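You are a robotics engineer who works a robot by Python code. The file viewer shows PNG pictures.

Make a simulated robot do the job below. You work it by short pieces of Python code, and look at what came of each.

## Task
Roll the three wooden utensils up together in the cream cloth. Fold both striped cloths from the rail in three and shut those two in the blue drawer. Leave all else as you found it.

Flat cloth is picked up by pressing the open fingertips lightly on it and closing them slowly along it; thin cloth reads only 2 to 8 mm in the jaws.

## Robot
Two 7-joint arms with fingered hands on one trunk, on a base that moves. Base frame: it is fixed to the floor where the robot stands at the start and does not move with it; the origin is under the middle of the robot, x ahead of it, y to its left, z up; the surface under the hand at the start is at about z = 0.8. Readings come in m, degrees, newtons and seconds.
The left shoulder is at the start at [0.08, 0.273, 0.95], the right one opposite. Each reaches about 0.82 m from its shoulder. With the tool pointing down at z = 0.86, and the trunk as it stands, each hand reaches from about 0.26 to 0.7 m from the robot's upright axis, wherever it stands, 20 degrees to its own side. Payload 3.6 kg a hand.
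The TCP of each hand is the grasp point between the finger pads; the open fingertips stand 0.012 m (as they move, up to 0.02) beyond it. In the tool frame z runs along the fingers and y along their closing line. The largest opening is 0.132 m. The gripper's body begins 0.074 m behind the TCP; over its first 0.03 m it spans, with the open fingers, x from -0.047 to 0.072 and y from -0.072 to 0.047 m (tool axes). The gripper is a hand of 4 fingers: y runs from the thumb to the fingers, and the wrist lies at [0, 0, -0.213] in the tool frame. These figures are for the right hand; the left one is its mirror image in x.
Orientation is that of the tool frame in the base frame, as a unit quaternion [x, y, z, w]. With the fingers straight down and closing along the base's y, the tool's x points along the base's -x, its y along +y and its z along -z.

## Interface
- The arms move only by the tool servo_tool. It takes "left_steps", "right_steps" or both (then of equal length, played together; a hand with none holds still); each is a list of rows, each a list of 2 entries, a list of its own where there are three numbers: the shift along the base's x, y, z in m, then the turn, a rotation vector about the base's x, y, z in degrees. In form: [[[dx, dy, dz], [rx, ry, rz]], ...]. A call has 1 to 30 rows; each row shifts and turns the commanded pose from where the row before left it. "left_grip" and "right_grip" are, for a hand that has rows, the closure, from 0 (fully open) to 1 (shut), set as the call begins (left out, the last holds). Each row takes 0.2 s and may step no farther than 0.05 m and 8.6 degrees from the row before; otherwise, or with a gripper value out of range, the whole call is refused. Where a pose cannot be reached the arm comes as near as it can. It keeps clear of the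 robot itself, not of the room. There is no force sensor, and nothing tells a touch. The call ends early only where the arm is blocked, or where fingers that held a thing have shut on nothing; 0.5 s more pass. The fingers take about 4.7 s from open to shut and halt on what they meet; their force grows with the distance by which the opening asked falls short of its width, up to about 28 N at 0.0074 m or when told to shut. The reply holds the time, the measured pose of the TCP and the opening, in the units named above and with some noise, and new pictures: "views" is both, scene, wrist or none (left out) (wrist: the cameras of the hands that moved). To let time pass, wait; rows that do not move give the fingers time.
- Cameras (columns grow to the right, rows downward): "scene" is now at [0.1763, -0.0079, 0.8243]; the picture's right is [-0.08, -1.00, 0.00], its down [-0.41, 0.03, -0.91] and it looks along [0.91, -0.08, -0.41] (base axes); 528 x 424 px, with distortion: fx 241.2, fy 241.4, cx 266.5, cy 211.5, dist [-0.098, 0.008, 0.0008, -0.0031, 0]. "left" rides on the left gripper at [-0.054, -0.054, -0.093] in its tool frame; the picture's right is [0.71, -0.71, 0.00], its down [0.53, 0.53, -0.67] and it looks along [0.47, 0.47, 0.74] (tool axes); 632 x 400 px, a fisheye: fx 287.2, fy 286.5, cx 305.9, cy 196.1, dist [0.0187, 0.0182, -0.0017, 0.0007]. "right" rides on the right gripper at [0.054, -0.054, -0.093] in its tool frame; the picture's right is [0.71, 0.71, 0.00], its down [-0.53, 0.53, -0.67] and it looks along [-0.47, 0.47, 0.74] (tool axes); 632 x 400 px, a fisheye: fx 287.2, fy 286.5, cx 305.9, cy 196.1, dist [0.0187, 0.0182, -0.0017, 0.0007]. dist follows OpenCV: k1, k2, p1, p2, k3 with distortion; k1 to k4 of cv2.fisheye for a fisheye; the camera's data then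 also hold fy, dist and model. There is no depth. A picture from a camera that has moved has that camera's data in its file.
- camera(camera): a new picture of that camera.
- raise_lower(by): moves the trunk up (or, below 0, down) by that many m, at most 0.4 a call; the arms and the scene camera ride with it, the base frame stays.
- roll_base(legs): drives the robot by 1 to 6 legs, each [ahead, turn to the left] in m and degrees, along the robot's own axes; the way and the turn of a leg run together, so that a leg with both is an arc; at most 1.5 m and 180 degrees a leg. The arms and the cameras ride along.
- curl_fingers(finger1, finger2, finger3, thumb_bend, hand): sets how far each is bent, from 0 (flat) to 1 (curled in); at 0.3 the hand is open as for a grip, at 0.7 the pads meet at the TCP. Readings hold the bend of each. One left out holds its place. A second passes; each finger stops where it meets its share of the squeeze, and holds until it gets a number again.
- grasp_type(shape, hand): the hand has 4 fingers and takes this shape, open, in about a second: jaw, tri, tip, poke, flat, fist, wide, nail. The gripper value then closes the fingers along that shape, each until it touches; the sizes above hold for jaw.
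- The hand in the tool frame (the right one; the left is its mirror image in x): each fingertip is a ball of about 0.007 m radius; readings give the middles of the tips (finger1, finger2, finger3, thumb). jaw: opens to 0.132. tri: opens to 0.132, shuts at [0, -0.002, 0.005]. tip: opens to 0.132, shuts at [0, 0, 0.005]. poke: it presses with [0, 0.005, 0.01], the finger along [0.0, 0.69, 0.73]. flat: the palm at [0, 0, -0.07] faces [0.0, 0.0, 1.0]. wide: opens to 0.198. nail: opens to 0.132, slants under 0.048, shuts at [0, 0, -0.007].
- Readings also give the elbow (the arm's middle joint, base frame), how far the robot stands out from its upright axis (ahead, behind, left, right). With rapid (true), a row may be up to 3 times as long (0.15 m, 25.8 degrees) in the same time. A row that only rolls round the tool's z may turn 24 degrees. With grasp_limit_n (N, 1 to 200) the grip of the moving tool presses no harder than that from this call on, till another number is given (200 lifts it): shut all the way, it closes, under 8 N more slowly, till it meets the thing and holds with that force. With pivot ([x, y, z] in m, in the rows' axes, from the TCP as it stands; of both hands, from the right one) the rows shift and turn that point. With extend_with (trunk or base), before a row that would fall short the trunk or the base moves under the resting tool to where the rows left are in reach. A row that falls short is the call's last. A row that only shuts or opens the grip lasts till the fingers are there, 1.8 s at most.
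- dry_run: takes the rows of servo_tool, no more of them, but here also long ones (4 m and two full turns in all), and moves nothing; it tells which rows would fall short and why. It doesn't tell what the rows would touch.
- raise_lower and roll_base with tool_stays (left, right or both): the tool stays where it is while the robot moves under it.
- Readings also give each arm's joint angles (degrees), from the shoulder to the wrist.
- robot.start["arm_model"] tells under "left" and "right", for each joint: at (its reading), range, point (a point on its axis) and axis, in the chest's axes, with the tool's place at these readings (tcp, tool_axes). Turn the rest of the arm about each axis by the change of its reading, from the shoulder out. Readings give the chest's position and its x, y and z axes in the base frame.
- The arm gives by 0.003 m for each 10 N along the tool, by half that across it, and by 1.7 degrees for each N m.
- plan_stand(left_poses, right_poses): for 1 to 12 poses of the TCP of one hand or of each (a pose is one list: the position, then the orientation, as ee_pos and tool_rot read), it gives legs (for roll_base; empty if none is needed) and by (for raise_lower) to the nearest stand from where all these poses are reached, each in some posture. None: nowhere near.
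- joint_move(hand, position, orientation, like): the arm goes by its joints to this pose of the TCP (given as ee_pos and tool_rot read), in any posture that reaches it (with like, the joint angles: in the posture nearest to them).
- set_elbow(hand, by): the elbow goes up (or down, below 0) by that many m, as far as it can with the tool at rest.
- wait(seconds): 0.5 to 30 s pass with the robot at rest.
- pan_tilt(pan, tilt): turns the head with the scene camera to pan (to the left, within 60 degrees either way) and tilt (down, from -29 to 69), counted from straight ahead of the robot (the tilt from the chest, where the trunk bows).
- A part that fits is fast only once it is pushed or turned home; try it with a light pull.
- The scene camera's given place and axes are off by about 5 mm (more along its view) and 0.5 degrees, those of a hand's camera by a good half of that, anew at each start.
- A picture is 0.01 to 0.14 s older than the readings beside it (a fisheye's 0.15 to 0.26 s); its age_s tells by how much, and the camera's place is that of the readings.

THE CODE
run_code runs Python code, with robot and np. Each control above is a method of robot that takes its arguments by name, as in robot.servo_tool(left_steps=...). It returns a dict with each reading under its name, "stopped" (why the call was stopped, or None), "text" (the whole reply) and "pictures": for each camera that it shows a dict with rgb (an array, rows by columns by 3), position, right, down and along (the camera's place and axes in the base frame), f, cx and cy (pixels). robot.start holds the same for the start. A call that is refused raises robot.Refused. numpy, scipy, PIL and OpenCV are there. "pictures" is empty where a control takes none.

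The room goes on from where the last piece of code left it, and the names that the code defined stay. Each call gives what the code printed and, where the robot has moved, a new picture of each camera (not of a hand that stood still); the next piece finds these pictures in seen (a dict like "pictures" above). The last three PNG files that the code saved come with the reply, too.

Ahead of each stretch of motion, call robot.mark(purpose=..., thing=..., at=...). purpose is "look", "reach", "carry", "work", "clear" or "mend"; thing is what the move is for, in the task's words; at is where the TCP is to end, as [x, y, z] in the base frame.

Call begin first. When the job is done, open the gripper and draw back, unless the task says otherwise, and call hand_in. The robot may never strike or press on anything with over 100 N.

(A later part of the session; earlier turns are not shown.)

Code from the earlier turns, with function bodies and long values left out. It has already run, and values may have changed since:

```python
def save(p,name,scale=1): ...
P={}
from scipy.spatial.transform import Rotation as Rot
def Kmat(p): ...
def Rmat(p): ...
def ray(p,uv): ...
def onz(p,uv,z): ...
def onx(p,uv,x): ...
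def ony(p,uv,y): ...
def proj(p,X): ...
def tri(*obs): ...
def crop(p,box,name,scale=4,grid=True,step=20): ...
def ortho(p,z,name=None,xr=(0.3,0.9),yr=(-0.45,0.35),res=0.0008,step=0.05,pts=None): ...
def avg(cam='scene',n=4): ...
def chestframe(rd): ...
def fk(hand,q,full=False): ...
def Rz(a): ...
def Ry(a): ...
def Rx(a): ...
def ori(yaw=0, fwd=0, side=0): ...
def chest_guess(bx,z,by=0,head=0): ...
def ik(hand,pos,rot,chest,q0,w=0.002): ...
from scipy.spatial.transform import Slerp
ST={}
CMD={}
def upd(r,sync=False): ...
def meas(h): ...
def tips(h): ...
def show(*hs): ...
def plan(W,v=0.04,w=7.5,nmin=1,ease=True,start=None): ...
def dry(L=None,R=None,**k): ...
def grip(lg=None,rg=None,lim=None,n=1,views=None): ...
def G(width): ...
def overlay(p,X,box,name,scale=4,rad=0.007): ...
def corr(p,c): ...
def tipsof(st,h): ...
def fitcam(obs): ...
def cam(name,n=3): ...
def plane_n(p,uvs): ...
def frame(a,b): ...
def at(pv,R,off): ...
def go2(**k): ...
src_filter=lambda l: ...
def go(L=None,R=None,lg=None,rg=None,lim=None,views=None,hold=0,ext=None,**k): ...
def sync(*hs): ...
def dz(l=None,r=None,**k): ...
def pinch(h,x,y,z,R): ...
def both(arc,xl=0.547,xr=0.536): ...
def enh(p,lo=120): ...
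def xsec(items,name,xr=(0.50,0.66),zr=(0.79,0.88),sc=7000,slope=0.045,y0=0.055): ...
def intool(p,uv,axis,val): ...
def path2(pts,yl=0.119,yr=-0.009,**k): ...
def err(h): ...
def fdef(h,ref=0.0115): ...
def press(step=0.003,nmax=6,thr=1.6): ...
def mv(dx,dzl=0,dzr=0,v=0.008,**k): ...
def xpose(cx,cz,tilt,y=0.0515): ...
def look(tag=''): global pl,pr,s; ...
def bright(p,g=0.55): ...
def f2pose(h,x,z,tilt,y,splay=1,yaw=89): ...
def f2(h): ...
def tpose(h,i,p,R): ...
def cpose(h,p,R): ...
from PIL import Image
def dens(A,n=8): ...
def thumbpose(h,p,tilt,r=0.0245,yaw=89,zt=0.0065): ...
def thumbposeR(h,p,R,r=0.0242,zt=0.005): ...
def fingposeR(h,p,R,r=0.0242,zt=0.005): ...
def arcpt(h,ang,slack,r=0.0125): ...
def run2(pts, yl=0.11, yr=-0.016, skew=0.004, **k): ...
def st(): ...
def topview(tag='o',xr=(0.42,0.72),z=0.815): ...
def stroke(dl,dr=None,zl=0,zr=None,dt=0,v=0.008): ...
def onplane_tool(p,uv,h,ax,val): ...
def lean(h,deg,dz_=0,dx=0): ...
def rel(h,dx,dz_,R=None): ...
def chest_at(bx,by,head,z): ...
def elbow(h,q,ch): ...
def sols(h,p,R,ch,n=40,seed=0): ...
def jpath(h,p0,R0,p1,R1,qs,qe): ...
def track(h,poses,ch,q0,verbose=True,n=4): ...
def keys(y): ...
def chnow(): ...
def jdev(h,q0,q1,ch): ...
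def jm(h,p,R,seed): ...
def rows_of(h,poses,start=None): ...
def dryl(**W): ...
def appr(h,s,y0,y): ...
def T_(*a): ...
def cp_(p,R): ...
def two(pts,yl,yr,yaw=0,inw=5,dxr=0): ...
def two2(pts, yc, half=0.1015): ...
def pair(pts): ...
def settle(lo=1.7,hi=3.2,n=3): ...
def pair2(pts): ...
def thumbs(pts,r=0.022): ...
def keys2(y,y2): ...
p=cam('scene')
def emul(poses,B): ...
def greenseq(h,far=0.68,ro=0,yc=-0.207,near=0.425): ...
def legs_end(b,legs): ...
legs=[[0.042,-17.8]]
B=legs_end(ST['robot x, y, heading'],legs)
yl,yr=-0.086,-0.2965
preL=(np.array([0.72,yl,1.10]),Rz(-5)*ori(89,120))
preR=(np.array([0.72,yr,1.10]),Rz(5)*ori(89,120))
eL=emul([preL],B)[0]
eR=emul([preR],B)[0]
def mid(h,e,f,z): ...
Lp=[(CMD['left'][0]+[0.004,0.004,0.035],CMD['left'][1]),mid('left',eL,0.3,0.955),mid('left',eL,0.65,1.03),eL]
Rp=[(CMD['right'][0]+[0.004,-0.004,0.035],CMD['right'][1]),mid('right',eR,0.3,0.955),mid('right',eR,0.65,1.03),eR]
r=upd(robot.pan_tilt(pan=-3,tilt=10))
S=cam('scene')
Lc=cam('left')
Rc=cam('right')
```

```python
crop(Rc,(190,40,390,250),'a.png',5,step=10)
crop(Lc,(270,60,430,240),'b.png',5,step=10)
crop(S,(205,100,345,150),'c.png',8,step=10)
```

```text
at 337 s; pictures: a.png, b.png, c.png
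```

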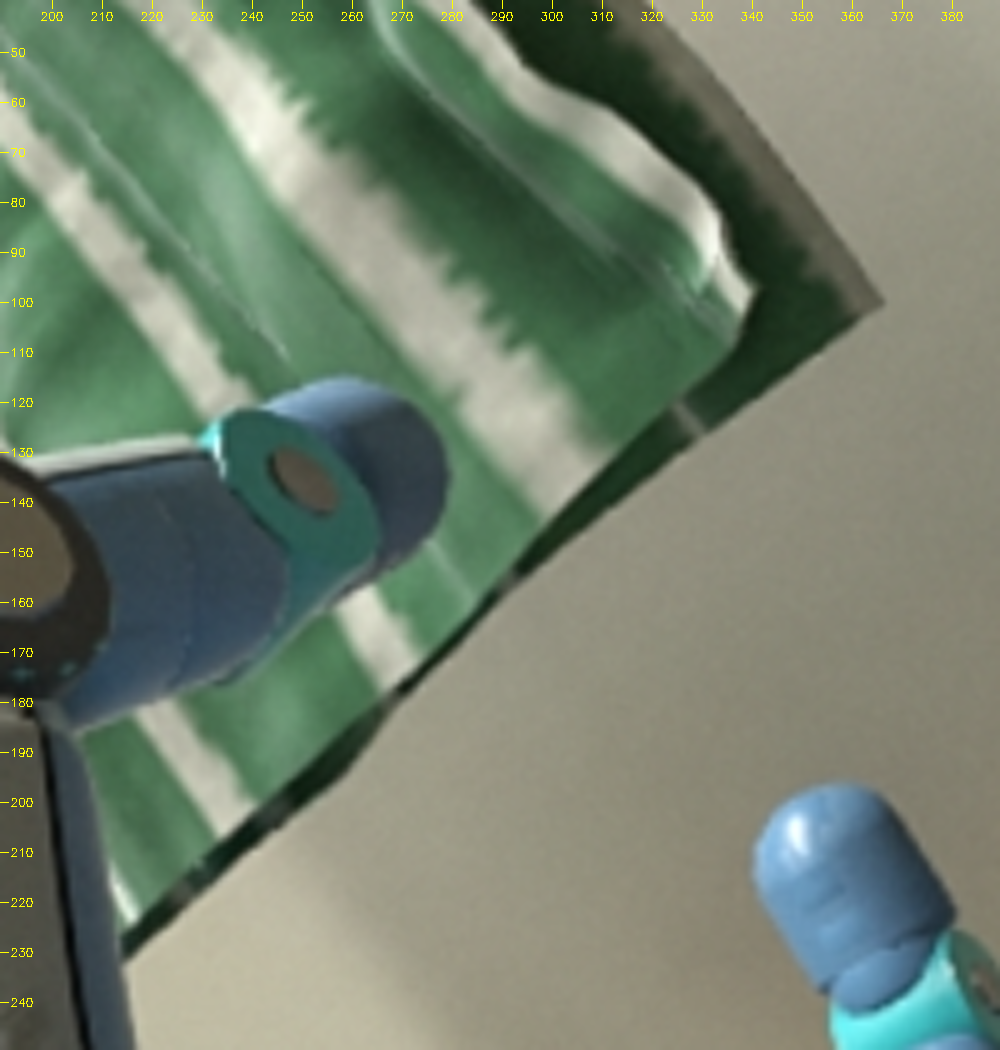

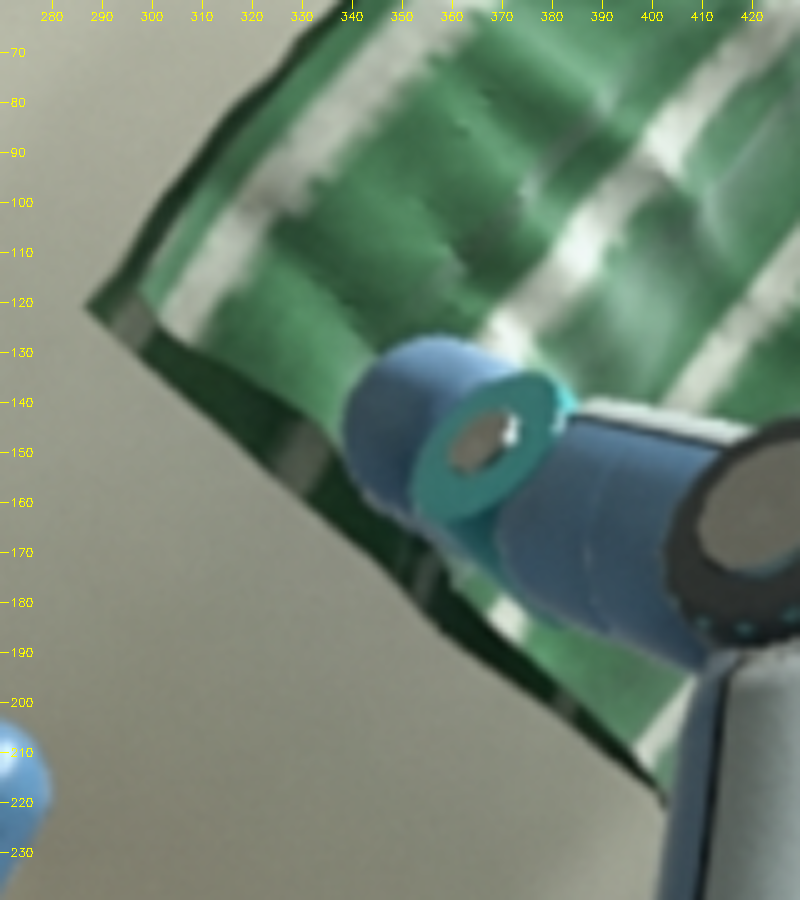

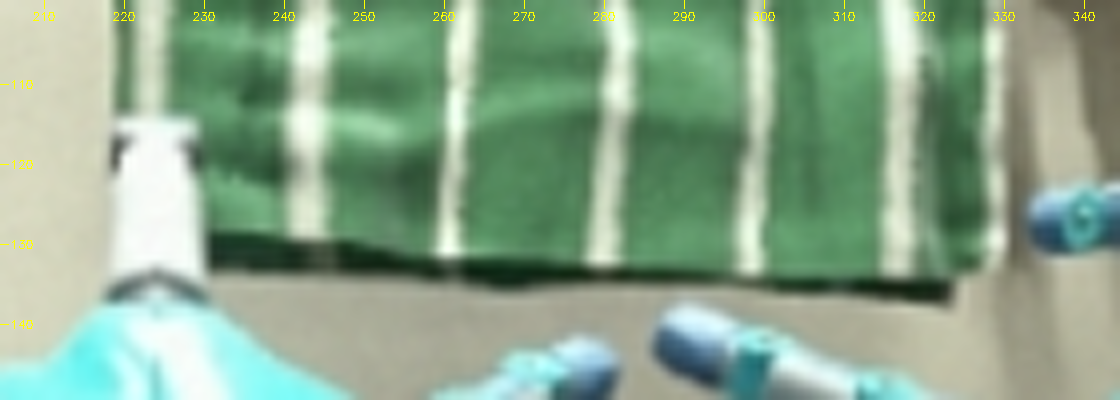

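```python
print('R front corner',T_((Rc,(341,98)),(S,(330,132.5))))
print('R front stripe',T_((Rc,(304,135)),(S,(317,134))))
print('R back corner',T_((Rc,(366,100)),(S,(323.5,137.5))))
print('front stripe5',T_((Rc,(270,174)),(S,(298.3,133.7))), T_((Lc,(398,211)),(S,(279.7,132.8)),(Rc,(237,204))))
print('front stripe3',T_((Lc,(371,187)),(S,(260.7,131.7))),T_((Rc,(215,224)),(S,(260.7,131.7))))
print('back stripe2',T_((Lc,(328,157)),(S,(244.5,133))))
for x in (0.775,0.785,0.795,0.805): print(x,onx(Lc,(297.5,117),x),onx(Lc,(305,127),x),onx(S,(243,129.5),x),onx(Lc,(336,143),x))
for x in (0.80,0.81,0.82,0.83): print(x,onx(Lc,(286.5,121),x))
print(proj(Lc,[0.786,-0.072,1.131]),proj(Rc,[0.783,-0.3105,1.133]),proj(S,[0.783,-0.3105,1.133]))
B=ST['robot x, y, heading']
for k in [dict(far=0.66,ro=-4),dict(far=0.68,ro=-4),dict(far=0.66,ro=-4,yc=-0.225)]:
    print(k,dryl(left=greenseq('left',**k)[1:],right=greenseq('right',**k)[1:]))
```

```text
R front corner (array([ 0.7682, -0.2974,  1.1302]), array([0.0025, 0.0025]))
R front stripe (array([ 0.7682, -0.267 ,  1.1273]), array([0.0007, 0.0007]))
R back corner (array([ 0.8008, -0.2997,  1.1239]), array([0.0022, 0.0022]))
front stripe5 (array([ 0.7736, -0.2271,  1.1259]), array([0.0016, 0.0016])) (array([ 0.7758, -0.185 ,  1.128 ]), array([0.0034, 0.0025, 0.0027]))
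front stripe3 (array([ 0.7847, -0.1502,  1.1305]), array([0.0008, 0.0008])) (array([ 0.7755, -0.1479,  1.1275]), array([0.0009, 0.0009]))
back stripe2 (array([ 0.8177, -0.1228,  1.131 ]), array([0.0002, 0.0002]))
0.775 [ 0.775  -0.0641  1.132 ] [ 0.775  -0.0719  1.1303] [ 0.775  -0.1125  1.1312] [ 0.775  -0.0958  1.1358]
0.785 [ 0.785  -0.068   1.1337] [ 0.785  -0.0763  1.132 ] [ 0.785  -0.1142  1.1328] [ 0.785  -0.1017  1.1378]
0.795 [ 0.795  -0.0719  1.1355] [ 0.795  -0.0806  1.1336] [ 0.795  -0.1159  1.1343] [ 0.795  -0.1075  1.1398]
0.805 [ 0.805  -0.0758  1.1372] [ 0.805  -0.085   1.1353] [ 0.805  -0.1175  1.1359] [ 0.805  -0.1134  1.1417]
0.8 [ 0.8    -0.0693  1.1294]
0.81 [ 0.81   -0.0729  1.1307]
0.82 [ 0.82   -0.0765  1.1321]
0.83 [ 0.83   -0.0801  1.1335]
[298.7581 124.0116] [359.4602  74.5791] [331.7935 133.6295]
{'far': 0.66, 'ro': -4} every row is in reach
{'far': 0.68, 'ro': -4} every row is in reach
{'far': 0.66, 'ro': -4, 'yc': -0.225} every row is in reach
at 337 s; pictures: scene
```

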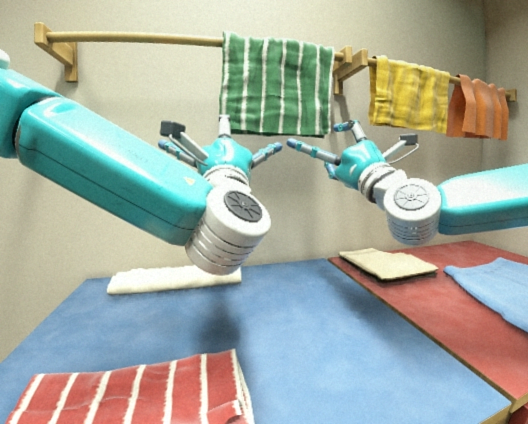

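```python
robot.mark(purpose='reach',thing='green striped cloth on the rail',at=[0.775,-0.185,1.147])
OL=Rz(-5)*ori(89,120); OR=Rz(5)*ori(89,120)
go(L=[([0.769,-0.080,1.132],OL)],R=[([0.761,-0.288,1.130],OR)],v=0.02)
show()
S1=cam('scene'); Lc1=cam('left'); Rc1=cam('right'); P['g_L1']=Lc1; P['g_R1']=Rc1
crop(Rc1,(200,80,420,290),'a.png',4,step=10)
crop(Lc1,(200,80,420,290),'b.png',4,step=10)
crop(S1,(190,90,360,170),'c.png',6,step=10)
```

```text
left pos [ 0.7687 -0.0793  1.1319] err mm [-0.3  0.7 -0.1] deg [ 0.1  0.  -0.1] w 0.0451 tip bend [0.05, 0.57, 0.08, 0.56] 
   q [95.6, 21.3, -102.1, 79.7, -20.4, -95.8, -62.6] elbow [0.5341, 0.1918, 1.1559] 
   tips(tool) [[-0.0961, 0.0003, -0.0091], [0.0003, 0.0293, 0.0047], [0.0923, -0.0005, -0.006], [-0.0006, -0.0281, 0.0052]]
right pos [ 0.761  -0.2877  1.1309] err mm [0.  0.3 0.9] deg [0.  0.  0.1] w 0.0442 tip bend [0.05, 0.57, 0.05, 0.56] 
   q [71.0, 46.9, -74.9, 87.7, -57.7, -54.8, -46.9] elbow [0.3509, -0.4761, 1.0851] 
   tips(tool) [[0.0967, 0.0003, -0.0087], [0.0002, 0.0283, 0.0042], [-0.0958, -0.0006, -0.0102], [0.0, -0.0287, 0.0046]]
t 338.1 stopped None chest [0.1357, 0.0058, 1.1251] base [0.1249, 0.0081, -11.9]
at 338 s; pictures: scene, right, left, a.png, b.png, c.png
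```

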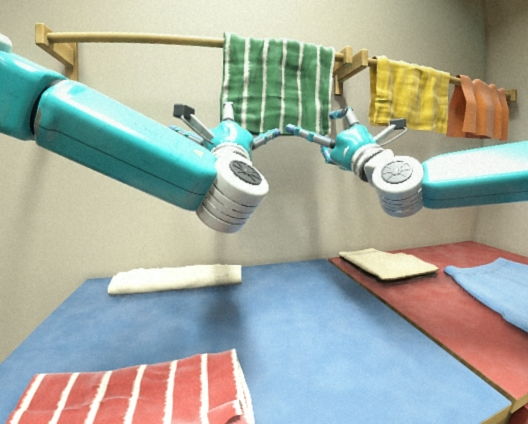

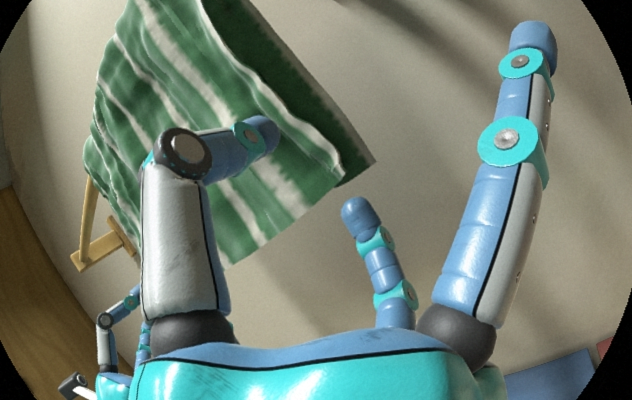

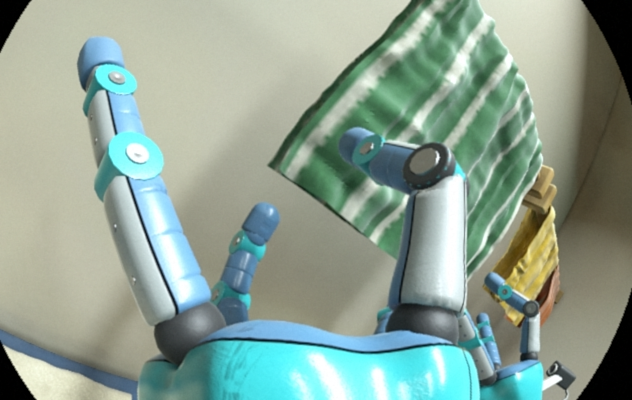

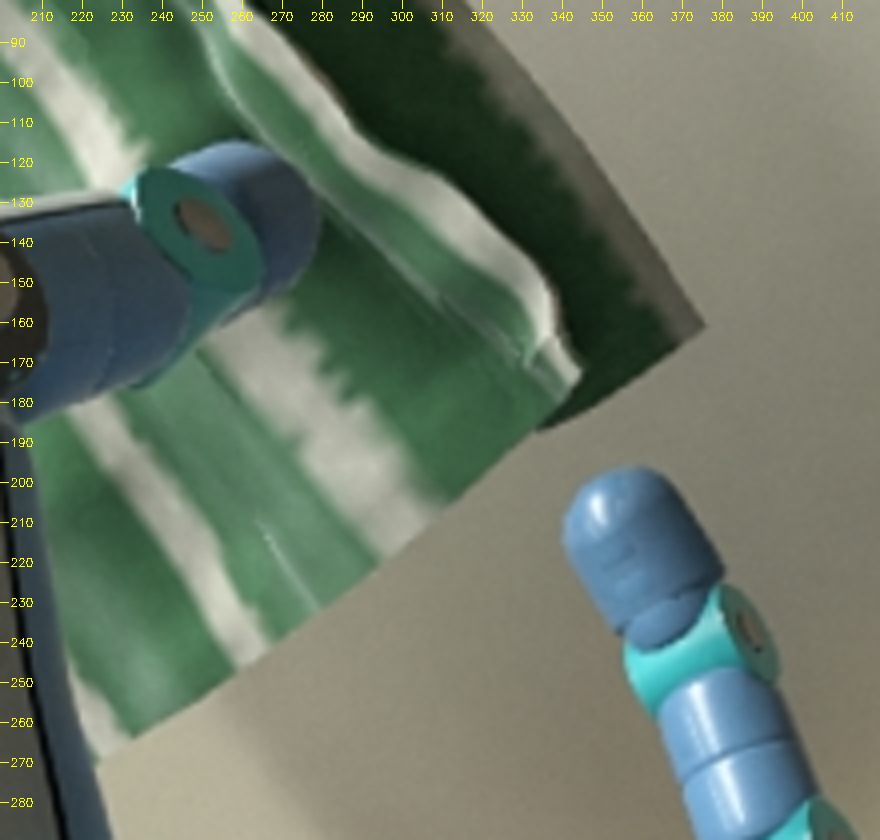

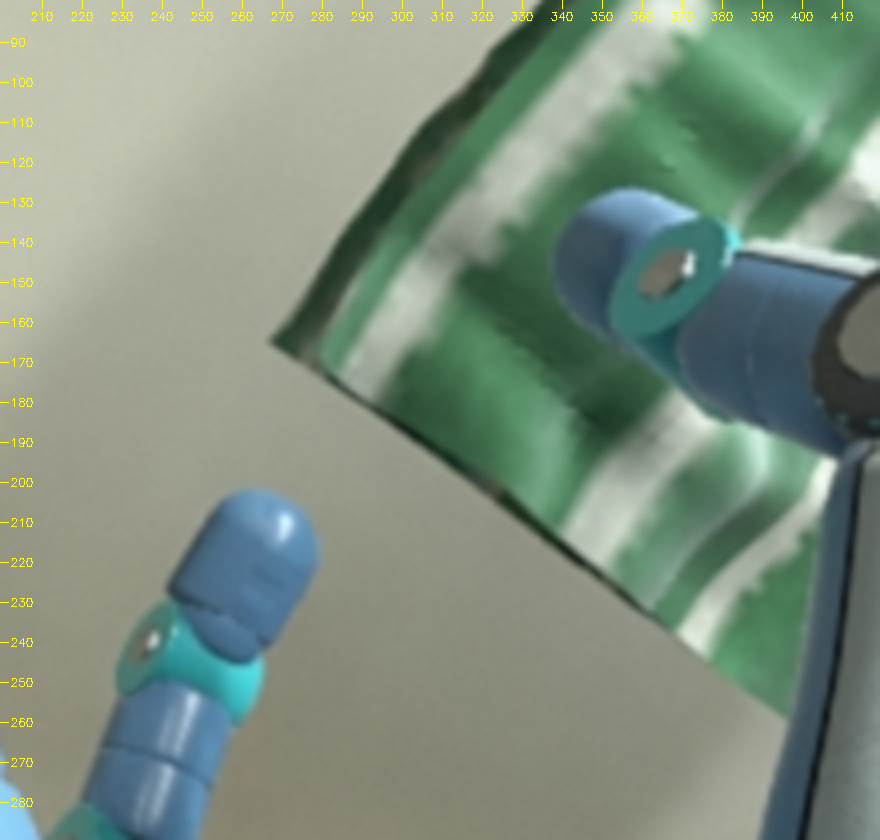

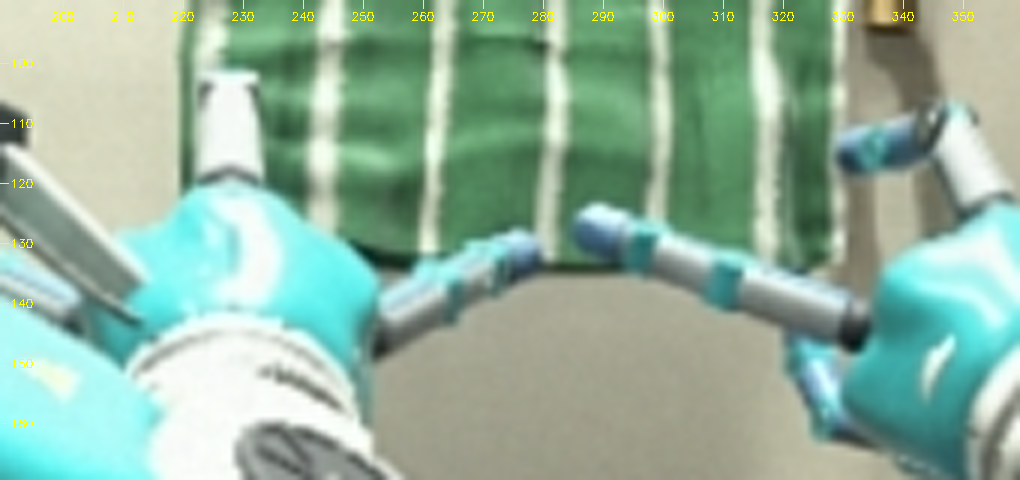

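```python
print('R front corner',T_((Rc,(341,98)),(Rc1,(344.5,173))))
print('R front 2',T_((Rc,(337,108)),(Rc1,(340.5,179.5))))
print('R front stripe',T_((Rc,(304,135)),(Rc1,(303,212.5))))
print('R front stripe5',T_((Rc,(270,174)),(Rc1,(262.5,244.5))))
print('R back corner',T_((Rc,(366,100)),(Rc1,(376,161))))
print('L front corner',T_((Lc,(297.5,117)),(Lc1,(279,170))))
print('L front stripe',T_((Lc,(305,127)),(Lc1,(289,177))))
print('L front stripe3',T_((Lc,(371,187)),(Lc1,(373,241.5))))
print('L back corner',T_((Lc,(286.5,121)),(Lc1,(267,165))))
print('L back stripe2',T_((Lc,(328,157)),(Lc1,(323,204))))
print(tips('left'),tips('right'))
```

```text
R front corner (array([ 0.7717, -0.2969,  1.128 ]), array([0.0003, 0.0003]))
R front 2 (array([ 0.7797, -0.2892,  1.1265]), array([0.0007, 0.0007]))
R front stripe (array([ 0.7686, -0.268 ,  1.1257]), array([0.0013, 0.0013]))
R front stripe5 (array([ 0.7739, -0.2277,  1.1238]), array([0.0007, 0.0007]))
R back corner (array([ 0.8038, -0.3   ,  1.1215]), array([0.0009, 0.0009]))
L front corner (array([ 0.775 , -0.0649,  1.1323]), array([0.0007, 0.0007]))
L front stripe (array([ 0.7857, -0.0768,  1.1322]), array([0.0003, 0.0003]))
L front stripe3 (array([ 0.7814, -0.1474,  1.1307]), array([0., 0.]))
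L back corner (array([ 0.8038, -0.0712,  1.13  ]), array([0.0005, 0.0005]))
L back stripe2 (array([ 0.8059, -0.1167,  1.1302]), array([0.0009, 0.0009]))
[[ 0.7686  0.0172  1.1286]
 [ 0.7874 -0.0807  1.1089]
 [ 0.7559 -0.1708  1.1278]
 [ 0.7592 -0.0784  1.1588]] [[ 0.763  -0.3846  1.1248]
 [ 0.7787 -0.2858  1.1085]
 [ 0.7426 -0.1932  1.1278]
 [ 0.7507 -0.2891  1.1581]]
at 338 s; pictures: none, as the robot has not moved
```

```python
robot.mark(purpose='reach',thing='green striped cloth on the rail',at=[0.775,-0.181,1.146])
go(L=[([0.7745,-0.079,1.137],OL),([0.7775,-0.078,1.149],OL)],R=[([0.769,-0.286,1.133],OR),([0.7725,-0.285,1.143],OR)],v=0.01)
L2=cam('left',1); R2=cam('right',1)
grip(lg=1,rg=1,lim=15,n=1)
show()
if max(ST['left_grip_width'],ST['right_grip_width'])>0.009:
    grip(lg=1,rg=1,n=1); show()
L3=cam('left'); R3=cam('right')
Image.fromarray(np.hstack([crop(L2,(200,80,420,290),None,3),crop(R2,(200,80,420,290),None,3)])).save('a.png')
Image.fromarray(np.hstack([crop(L3,(200,80,420,290),None,3),crop(R3,(200,80,420,290),None,3)])).save('b.png')
```

```text
left pos [ 0.7773 -0.0775  1.1488] err mm [-0.2  0.5 -0.2] deg [ 0.1  0.  -0.1] w 0.0 tip bend [0.14, 0.67, 0.17, 0.7] 
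   q [96.8, 22.5, -101.1, 79.2, -19.7, -93.6, -63.1] elbow [0.535, 0.1958, 1.1649] 
   tips(tool) [[-0.0878, 0.0002, -0.0014], [0.0001, 0.004, 0.0091], [0.0853, 0.0005, -0.0008], [0.0, -0.0064, 0.0078]]
right pos [ 0.7721 -0.2841  1.1435] err mm [-0.4  0.9  0.5] deg [-0.1  0.1  0.1] w 0.0 tip bend [0.2, 0.67, 0.22, 0.7] 
   q [72.6, 45.7, -74.2, 85.2, -56.7, -53.1, -47.1] elbow [0.358, -0.4691, 1.0901] 
   tips(tool) [[0.0821, 0.0, 0.0001], [-0.0003, 0.0039, 0.0091], [-0.0795, 0.0005, 0.0023], [0.0, -0.0045, 0.0073]]
t 342.7 stopped None chest [0.1358, 0.0059, 1.1251] base [0.1249, 0.0081, -11.9]
at 343 s; pictures: scene, right, left, a.png, b.png
```

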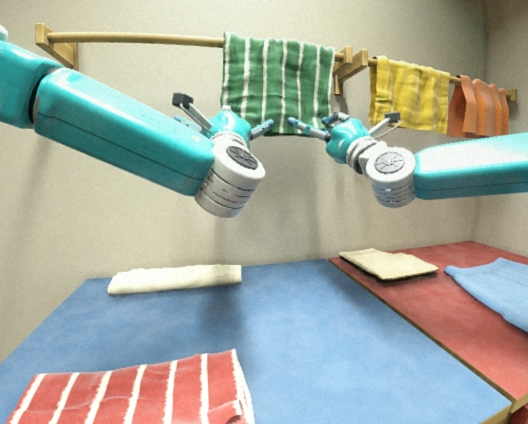

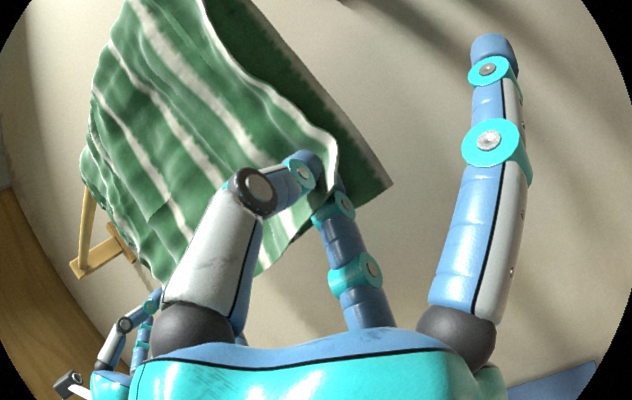

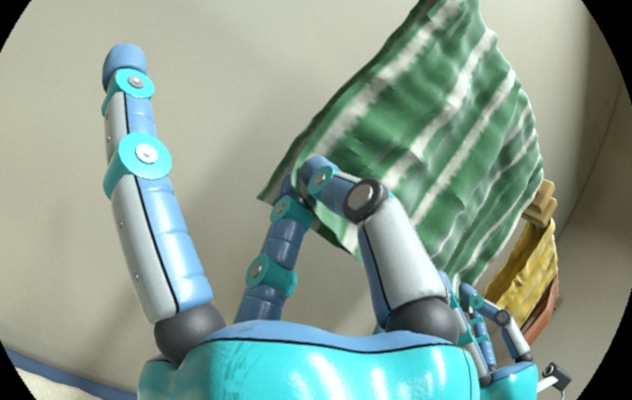

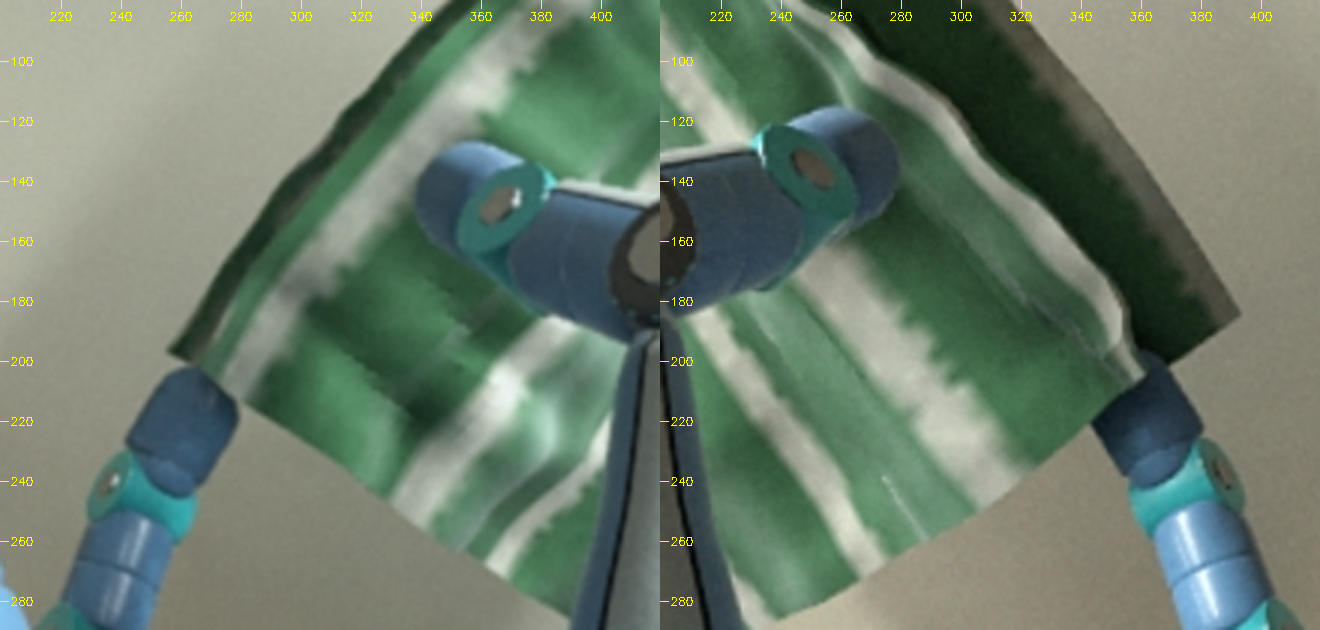

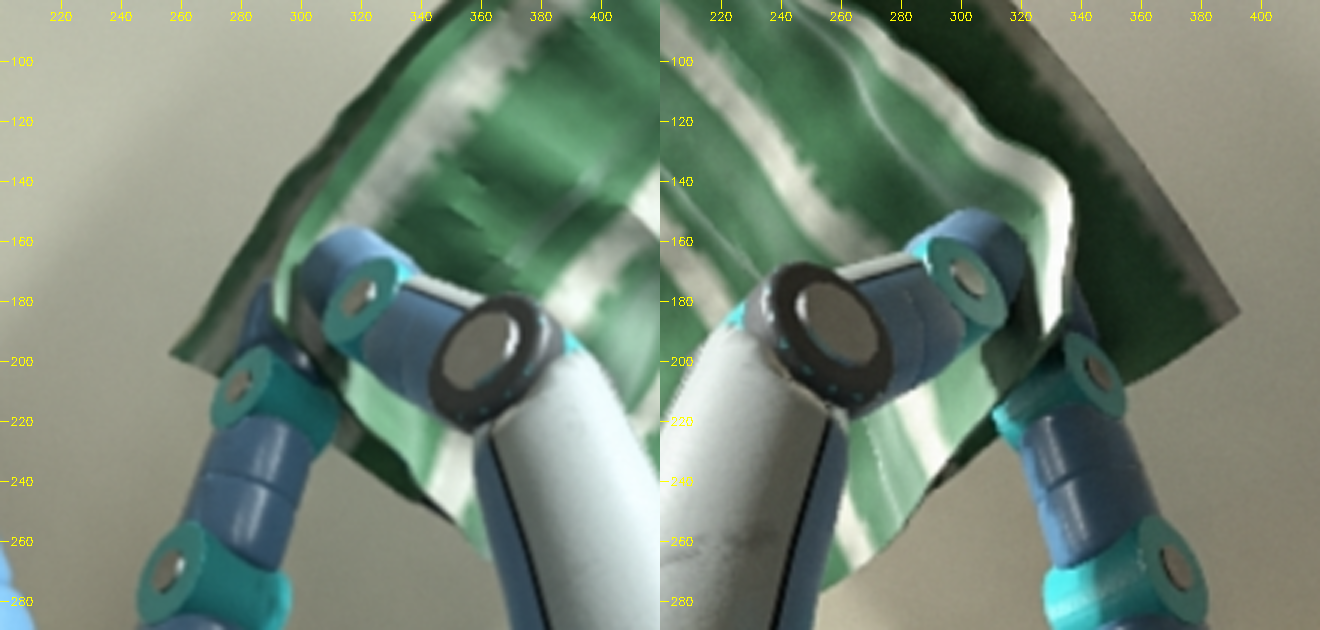

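```python
robot.mark(purpose='carry',thing='green striped cloth',at=[0.58,-0.19,1.57])
def twoG(pts):
    # x,z,tilt,inward yaw,roll,yc,half
    L=[cp_((x,yc+hf,z),Rz(-iw)*ori(89+ro,t)) for x,z,t,iw,ro,yc,hf in pts]; R=[cp_((x-0.004,yc-hf,z-0.005),Rz(iw)*ori(89+ro,t)) for x,z,t,iw,ro,yc,hf in pts]
    return dict(L=L,R=R)
pull=[(0.755,1.156,120,5,0,-0.182,0.1035),(0.69,1.197,118,5,0,-0.182,0.104),(0.645,1.27,116,5,0,-0.182,0.104),(0.615,1.37,115,5,0,-0.183,0.104),(0.595,1.47,114,5,0,-0.185,0.104),(0.58,1.57,113,5,0,-0.188,0.104)]
W=twoG(pull); print(dryl(left=W['L'],right=W['R']))
go(**twoG(pull[:3]),v=0.025)
show()
```

```text
every row is in reach
left pos [ 0.6403 -0.0773  1.268 ] err mm [-1.1  0.4 -0.2] deg [-0.1 -0.2 -0. ] w 0.0 tip bend [0.28, 0.67, 0.27, 0.7] 
   q [110.7, 29.1, -88.3, 109.3, -5.5, -111.1, -80.7] elbow [0.5177, 0.2092, 1.256] 
   tips(tool) [[-0.0743, -0.0006, 0.004], [0.0001, 0.004, 0.0091], [0.0765, 0.0, 0.0047], [0.0, -0.0064, 0.0078]]
right pos [ 0.637  -0.2857  1.2636] err mm [-0.4  0.6  0.4] deg [ 0.  -0.3  0.3] w 0.0 tip bend [0.28, 0.67, 0.27, 0.7] 
   q [81.3, 69.8, -69.1, 124.7, -25.4, -60.7, -69.4] elbow [0.279, -0.5399, 1.1811] 
   tips(tool) [[0.0756, 0.0003, 0.0039], [-0.0003, 0.0039, 0.0091], [-0.0749, -0.0005, 0.0037], [0.0, -0.0045, 0.0073]]
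t 346.0 stopped None chest [0.1356, 0.0059, 1.1246] base [0.1249, 0.0081, -11.9]
at 346 s; pictures: scene, right, left
```

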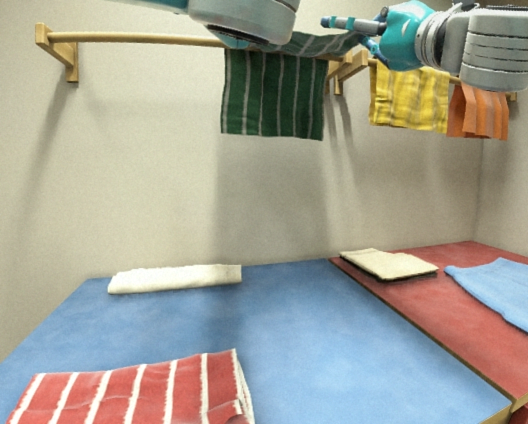

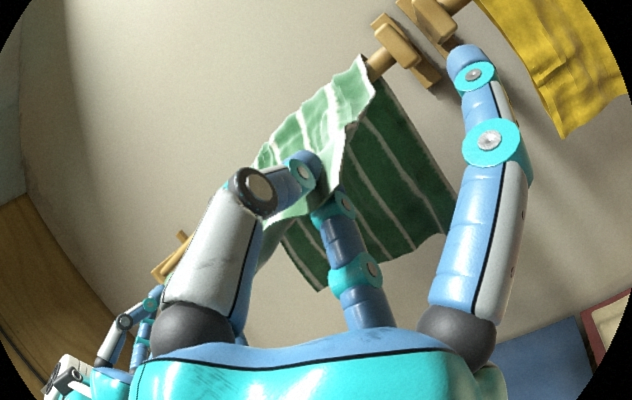

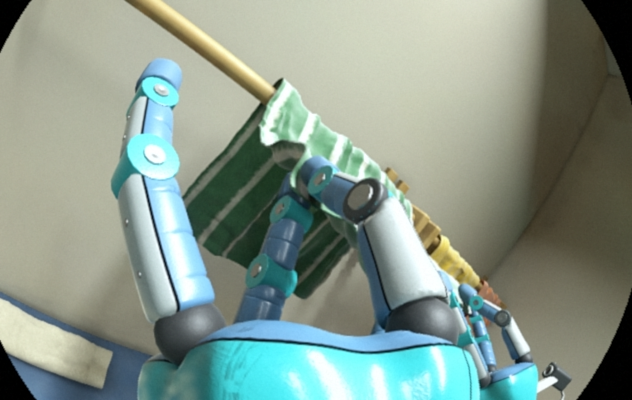

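```python
W=twoG(pull[3:]); print(dryl(left=W['L'],right=W['R']))
go(**W,v=0.025,hold=3)
show()
S2=cam('scene')
```

```text
every row is in reach
left pos [ 0.5756 -0.0836  1.5676] err mm [-0.7  0.1 -0.8] deg [-0.1 -0.2  0.1] w 0.0 tip bend [0.28, 0.67, 0.27, 0.7] 
   q [136.6, 31.3, -65.7, 82.2, 20.9, -92.4, -108.7] elbow [0.4279, 0.202, 1.3888] 
   tips(tool) [[-0.0743, -0.0006, 0.004], [0.0001, 0.004, 0.0091], [0.0765, 0.0, 0.0047], [0.0004, -0.0057, 0.0082]]
right pos [ 0.5722 -0.292   1.5641] err mm [-0.1  0.3  0.7] deg [ 0.2 -0.2  0. ] w 0.0 tip bend [0.28, 0.67, 0.27, 0.7] 
   q [122.5, 75.7, -63.8, 103.2, 37.9, -47.3, -105.8] elbow [0.227, -0.505, 1.33] 
   tips(tool) [[0.0756, 0.0003, 0.0039], [-0.0003, 0.0039, 0.0091], [-0.0749, -0.0005, 0.0037], [0.0, -0.0045, 0.0073]]
t 349.8 stopped None chest [0.1355, 0.0059, 1.1263] base [0.1249, 0.0081, -11.9]
at 351 s; pictures: scene, right, left
```

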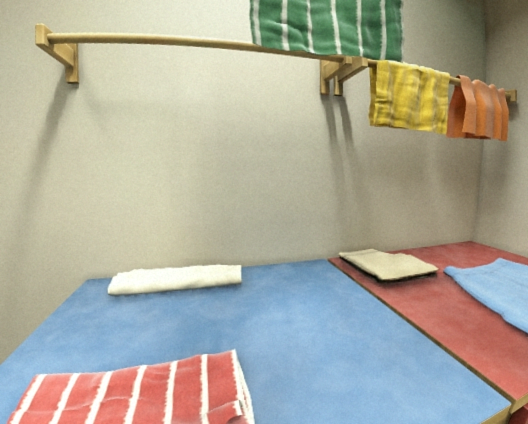

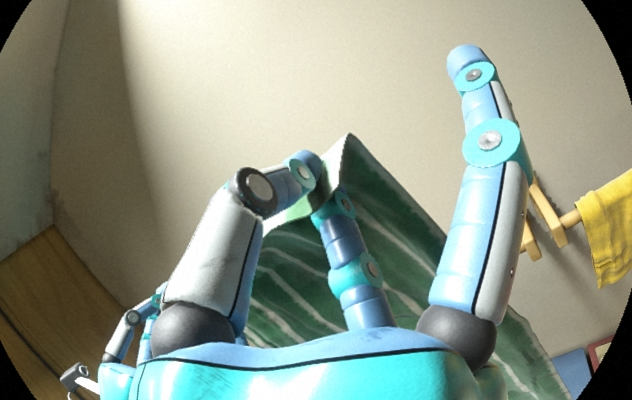

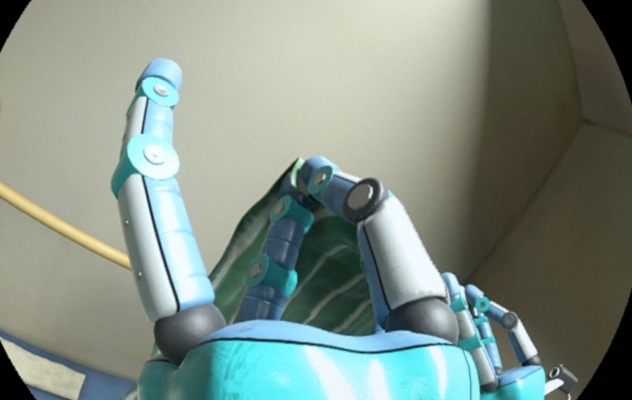

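```python
S2=cam('scene')
crop(S2,(235,0,420,80),'a.png',6,step=10)
for x in (0.57,0.58,0.59,0.60,0.61): print(x,onx(S2,(252,43),x),onx(S2,(402,60),x))
ortho(S2,0.805,'b.png',xr=(0.4,0.92),yr=(-0.5,0.3))
```

```text
0.57 [ 0.57   -0.0889  1.1949] [ 0.57   -0.2964  1.207 ]
0.58 [ 0.58   -0.091   1.1999] [ 0.58   -0.3061  1.2124]
0.59 [ 0.59  -0.093  1.205] [ 0.59   -0.3157  1.2179]
0.6 [ 0.6    -0.0951  1.21  ] [ 0.6    -0.3253  1.2234]
0.61 [ 0.61   -0.0971  1.2151] [ 0.61   -0.3349  1.2289]
at 354 s; pictures: a.png, b.png
```

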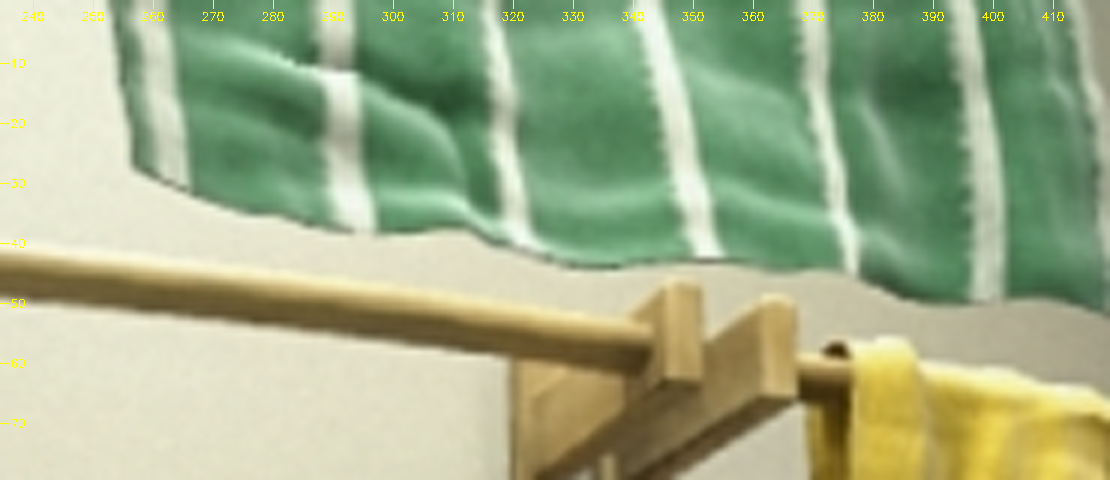

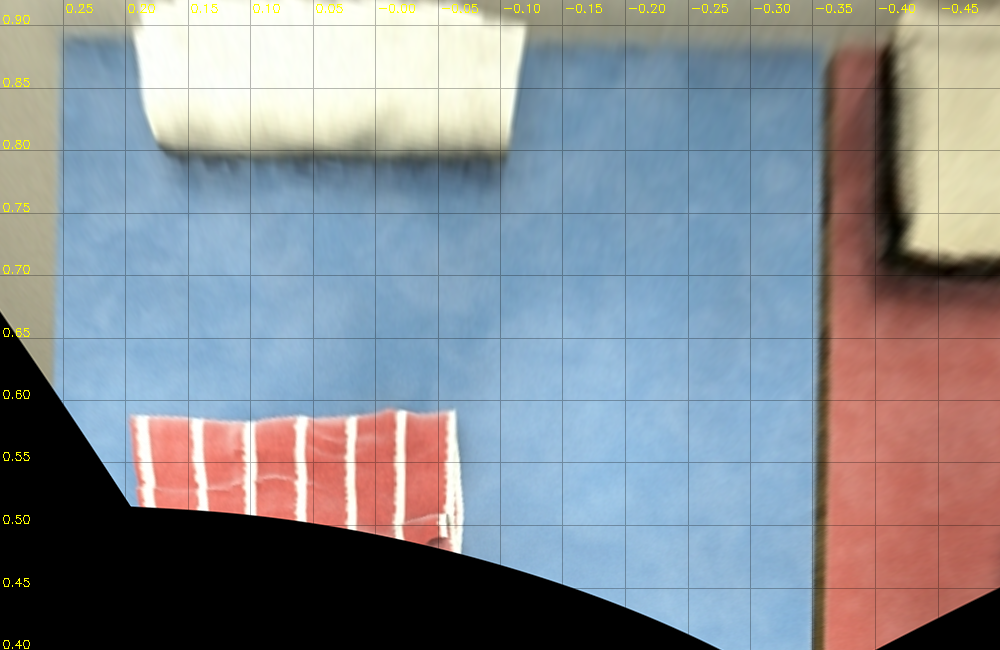

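```python
ims=[]
for i in range(3):
    q=cam('scene',1); ims.append(crop(q,(225,0,445,80),None,5,step=10))
Image.fromarray(np.vstack(ims)).save('a.png')
```

```text
at 354 s; pictures: a.png
```

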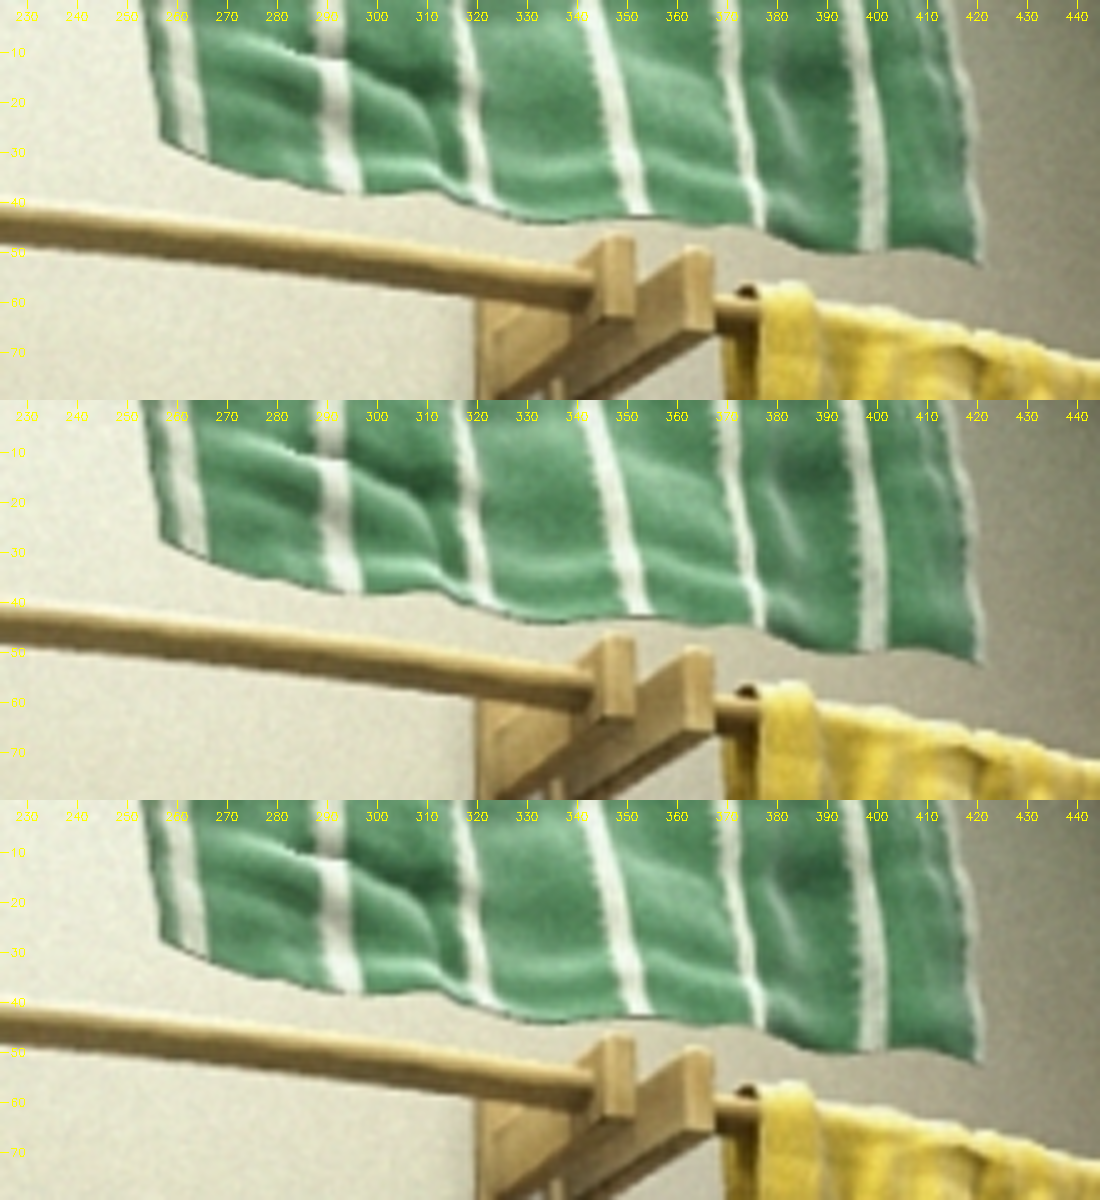

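```python
for x in (0.57,0.58,0.59,0.60): print(x,onx(q,(256.5,27.5),x),onx(q,(420,52.5),x),onx(q,(335,44),x))
lay=[(0.63,1.42,98,5,0,-0.188,0.104),(0.68,1.26,76,5,0,-0.189,0.104),(0.686,1.185,64,5,0,-0.190,0.104),(0.654,1.15,57,5,0,-0.195,0.1045),(0.594,1.098,46,4,0,-0.203,0.105),(0.534,1.04,34,3,0,-0.209,0.1055)]
lay2=[(0.470,1.025,24,2,0,-0.211,0.106),(0.433,0.975,14,1,0,-0.212,0.1065),(0.420,0.925,4,0,0,-0.212,0.1065),(0.45,0.885,-8,0,0,-0.212,0.1065),(0.50,0.85,-18,0,0,-0.212,0.1065),(0.535,0.826,-26,0,0,-0.212,0.1065)]
W=twoG(lay+lay2); print(dryl(left=W['L'],right=W['R']))
for h,PP in(('left',W['L']),('right',W['R'])): track(h,PP,chnow(),ST[h+'_joint angles'])
```

```text
0.57 [ 0.57   -0.0941  1.2128] [ 0.57   -0.33    1.2239] [ 0.57   -0.1915  1.2089]
0.58 [ 0.58   -0.0963  1.2185] [ 0.58   -0.3408  1.23  ] [ 0.58   -0.1973  1.2144]
0.59 [ 0.59   -0.0986  1.2242] [ 0.59   -0.3517  1.2361] [ 0.59   -0.2031  1.2199]
0.6 [ 0.6    -0.1008  1.2298] [ 0.6    -0.3625  1.2422] [ 0.6    -0.2089  1.2255]
every row is in reach
   l [ 0.626 -0.084  1.419] [ 124.   32.  -67.   95.   26. -101. -100.] 0.0 0.0 [0.48 0.21 1.34]
   l [ 0.676 -0.085  1.261] [ 110.   30.  -66.   97.   35. -101.  -96.] 0.0 0.0 [0.52 0.22 1.27]
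   l [ 0.682 -0.086  1.187] [ 104.   29.  -65.   96.   41. -100.  -95.] 0.0 0.0 [0.53 0.21 1.23]
   l [ 0.651 -0.09   1.152] [ 102.   26.  -64.   98.   46. -105.  -92.] 0.0 0.0 [0.53 0.21 1.22]
   l [ 0.591 -0.098  1.101] [  99.   21.  -61.  102.   53. -111.  -84.] 0.0 0.0 [0.53 0.18 1.19]
   l [ 0.532 -0.103  1.043] [  94.   16.  -61.  104.   61. -114.  -75.] 0.0 0.0 [0.53 0.16 1.16]
   l [ 0.468 -0.105  1.029] [  95.   12.  -60.  106.   73. -114.  -65.] 0.0 0.0 [0.52 0.15 1.16]
   l [ 0.432 -0.105  0.979] [  88.    9.  -61.  107.   75. -111.  -61.] 0.0 0.0 [0.52 0.14 1.12]
   l [ 0.42  -0.106  0.929] [  81.    9.  -63.  104.   76. -106.  -63.] 0.0 0.0 [0.51 0.15 1.08]
   l [ 0.451 -0.106  0.889] [  74.   11.  -62.   94.   80. -101.  -77.] 0.0 0.0 [0.51 0.18 1.05]
   l [ 0.501 -0.106  0.854] [ 72.  10. -60.  75.  84. -99. -95.] 0.0 0.0 [0.51 0.18 1.03]
   l [ 0.537 -0.106  0.83 ] [  73.    6.  -59.   53.   87.  -99. -111.] 0.0 0.0 [0.5  0.15 1.03]
   r [ 0.622 -0.292  1.414] [ 113.   77.  -69.  114.   38.  -49. -101.] 0.0 0.0 [ 0.24 -0.52  1.3 ]
   r [ 0.672 -0.293  1.256] [ 107.   73.  -78.  112.   48.  -49. -107.] 0.0 0.0 [ 0.27 -0.52  1.28]
   r [ 0.678 -0.294  1.182] [ 105.   70.  -82.  110.   57.  -50. -112.] 0.0 0.0 [ 0.28 -0.51  1.27]
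   r [ 0.647 -0.3    1.147] [ 105.   73.  -83.  115.   63.  -53. -114.] 0.0 0.0 [ 0.27 -0.52  1.27]
   r [ 0.587 -0.308  1.096] [ 104.   78.  -85.  124.   70.  -58. -115.] 0.0 0.0 [ 0.24 -0.54  1.26]
   r [ 0.528 -0.315  1.038] [ 102.   81.  -88.  131.   77.  -62. -115.] 0.0 0.0 [ 0.23 -0.54  1.26]
   r [ 0.464 -0.317  1.024] [ 104.   85.  -88.  137.   87.  -67. -116.] 0.0 0.0 [ 0.21 -0.55  1.26]
   r [ 0.428 -0.319  0.974] [ 100.   83.  -92.  139.   89.  -68. -114.] 0.0 0.0 [ 0.22 -0.55  1.25]
   r [ 0.416 -0.318  0.924] [  95.   78.  -95.  135.   90.  -69. -116.] 0.0 0.0 [ 0.25 -0.55  1.23]
   r [ 0.447 -0.318  0.884] [  91.   66.  -97.  117.  100.  -72. -126.] 0.0 0.0 [ 0.3  -0.52  1.2 ]
   r [ 0.497 -0.318  0.849] [  87.   53.  -97.   93.  108.  -79. -139.] 0.0 0.0 [ 0.35 -0.48  1.17]
   r [ 0.533 -0.318  0.825] [  84.   41.  -97.   70.  113.  -88. -150.] 0.0 0.0 [ 0.39 -0.43  1.13]
at 354 s; pictures: scene
```

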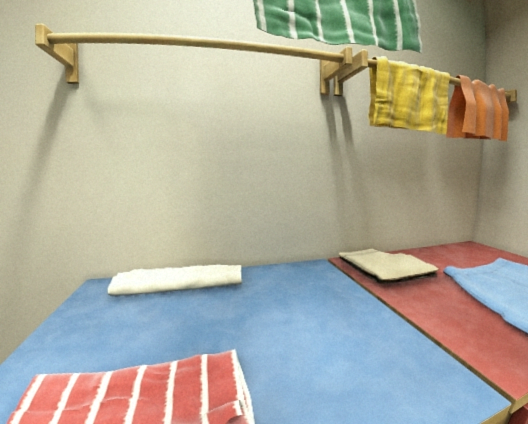

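```python
def twoG(pts):
    # x,z,tilt,lean,roll,yc,half
    L=[cp_((x,yc+hf,z),ori(89+ro,t)*Ry(ln)) for x,z,t,ln,ro,yc,hf in pts]; R=[cp_((x-0.004,yc-hf,z-0.005),ori(89+ro,t)*Ry(-ln)) for x,z,t,ln,ro,yc,hf in pts]
    return dict(L=L,R=R)
lay=[(0.63,1.42,98,5,0,-0.188,0.104),(0.68,1.26,76,5,0,-0.188,0.104),(0.686,1.185,64,5,0,-0.189,0.104),(0.654,1.15,57,5,0,-0.194,0.1045),(0.594,1.098,46,5,0,-0.202,0.105),(0.534,1.04,34,5,0,-0.208,0.1055)]
W=twoG(lay); print(dryl(left=W['L'],right=W['R']))
r=upd(robot.pan_tilt(pan=-8,tilt=28))
robot.mark(purpose='carry',thing='green striped cloth',at=[0.534,-0.208,1.04])
go(**W,v=[0.035,0.035,0.02,0.02,0.022,0.022])
show()
S3=cam('scene'); ortho(S3,0.804,'b.png',xr=(0.4,0.85),yr=(-0.45,0.1),res=0.0006)
```

```text
every row is in reach
left pos [ 0.5301 -0.1019  1.0424] err mm [-1.7  0.3 -0.9] deg [ 0.1 -0.1 -0.1] w 0.0 tip bend [0.28, 0.68, 0.27, 0.7] 
   q [104.0, 22.6, -70.8, 107.9, 70.4, -100.0, -66.6] elbow [0.5231, 0.1831, 1.22] 
   tips(tool) [[-0.0743, -0.0006, 0.004], [0.0002, 0.0032, 0.0094], [0.0765, 0.0, 0.0047], [0.0004, -0.0057, 0.0082]]
right pos [ 0.5273 -0.3133  1.0387] err mm [-0.5  0.5  0.4] deg [-0.2  0.   0.2] w 0.0 tip bend [0.28, 0.67, 0.27, 0.7] 
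   q [101.2, 82.8, -86.5, 130.9, 79.1, -58.7, -115.7] elbow [0.2201, -0.549, 1.2538] 
   tips(tool) [[0.0756, 0.0003, 0.0039], [-0.0003, 0.0039, 0.0091], [-0.0749, -0.0005, 0.0037], [0.0, -0.0042, 0.0069]]
t 360.9 stopped None chest [0.1357, 0.0058, 1.126] base [0.1249, 0.0081, -11.9]
at 361 s; pictures: scene, right, left, b.png
```

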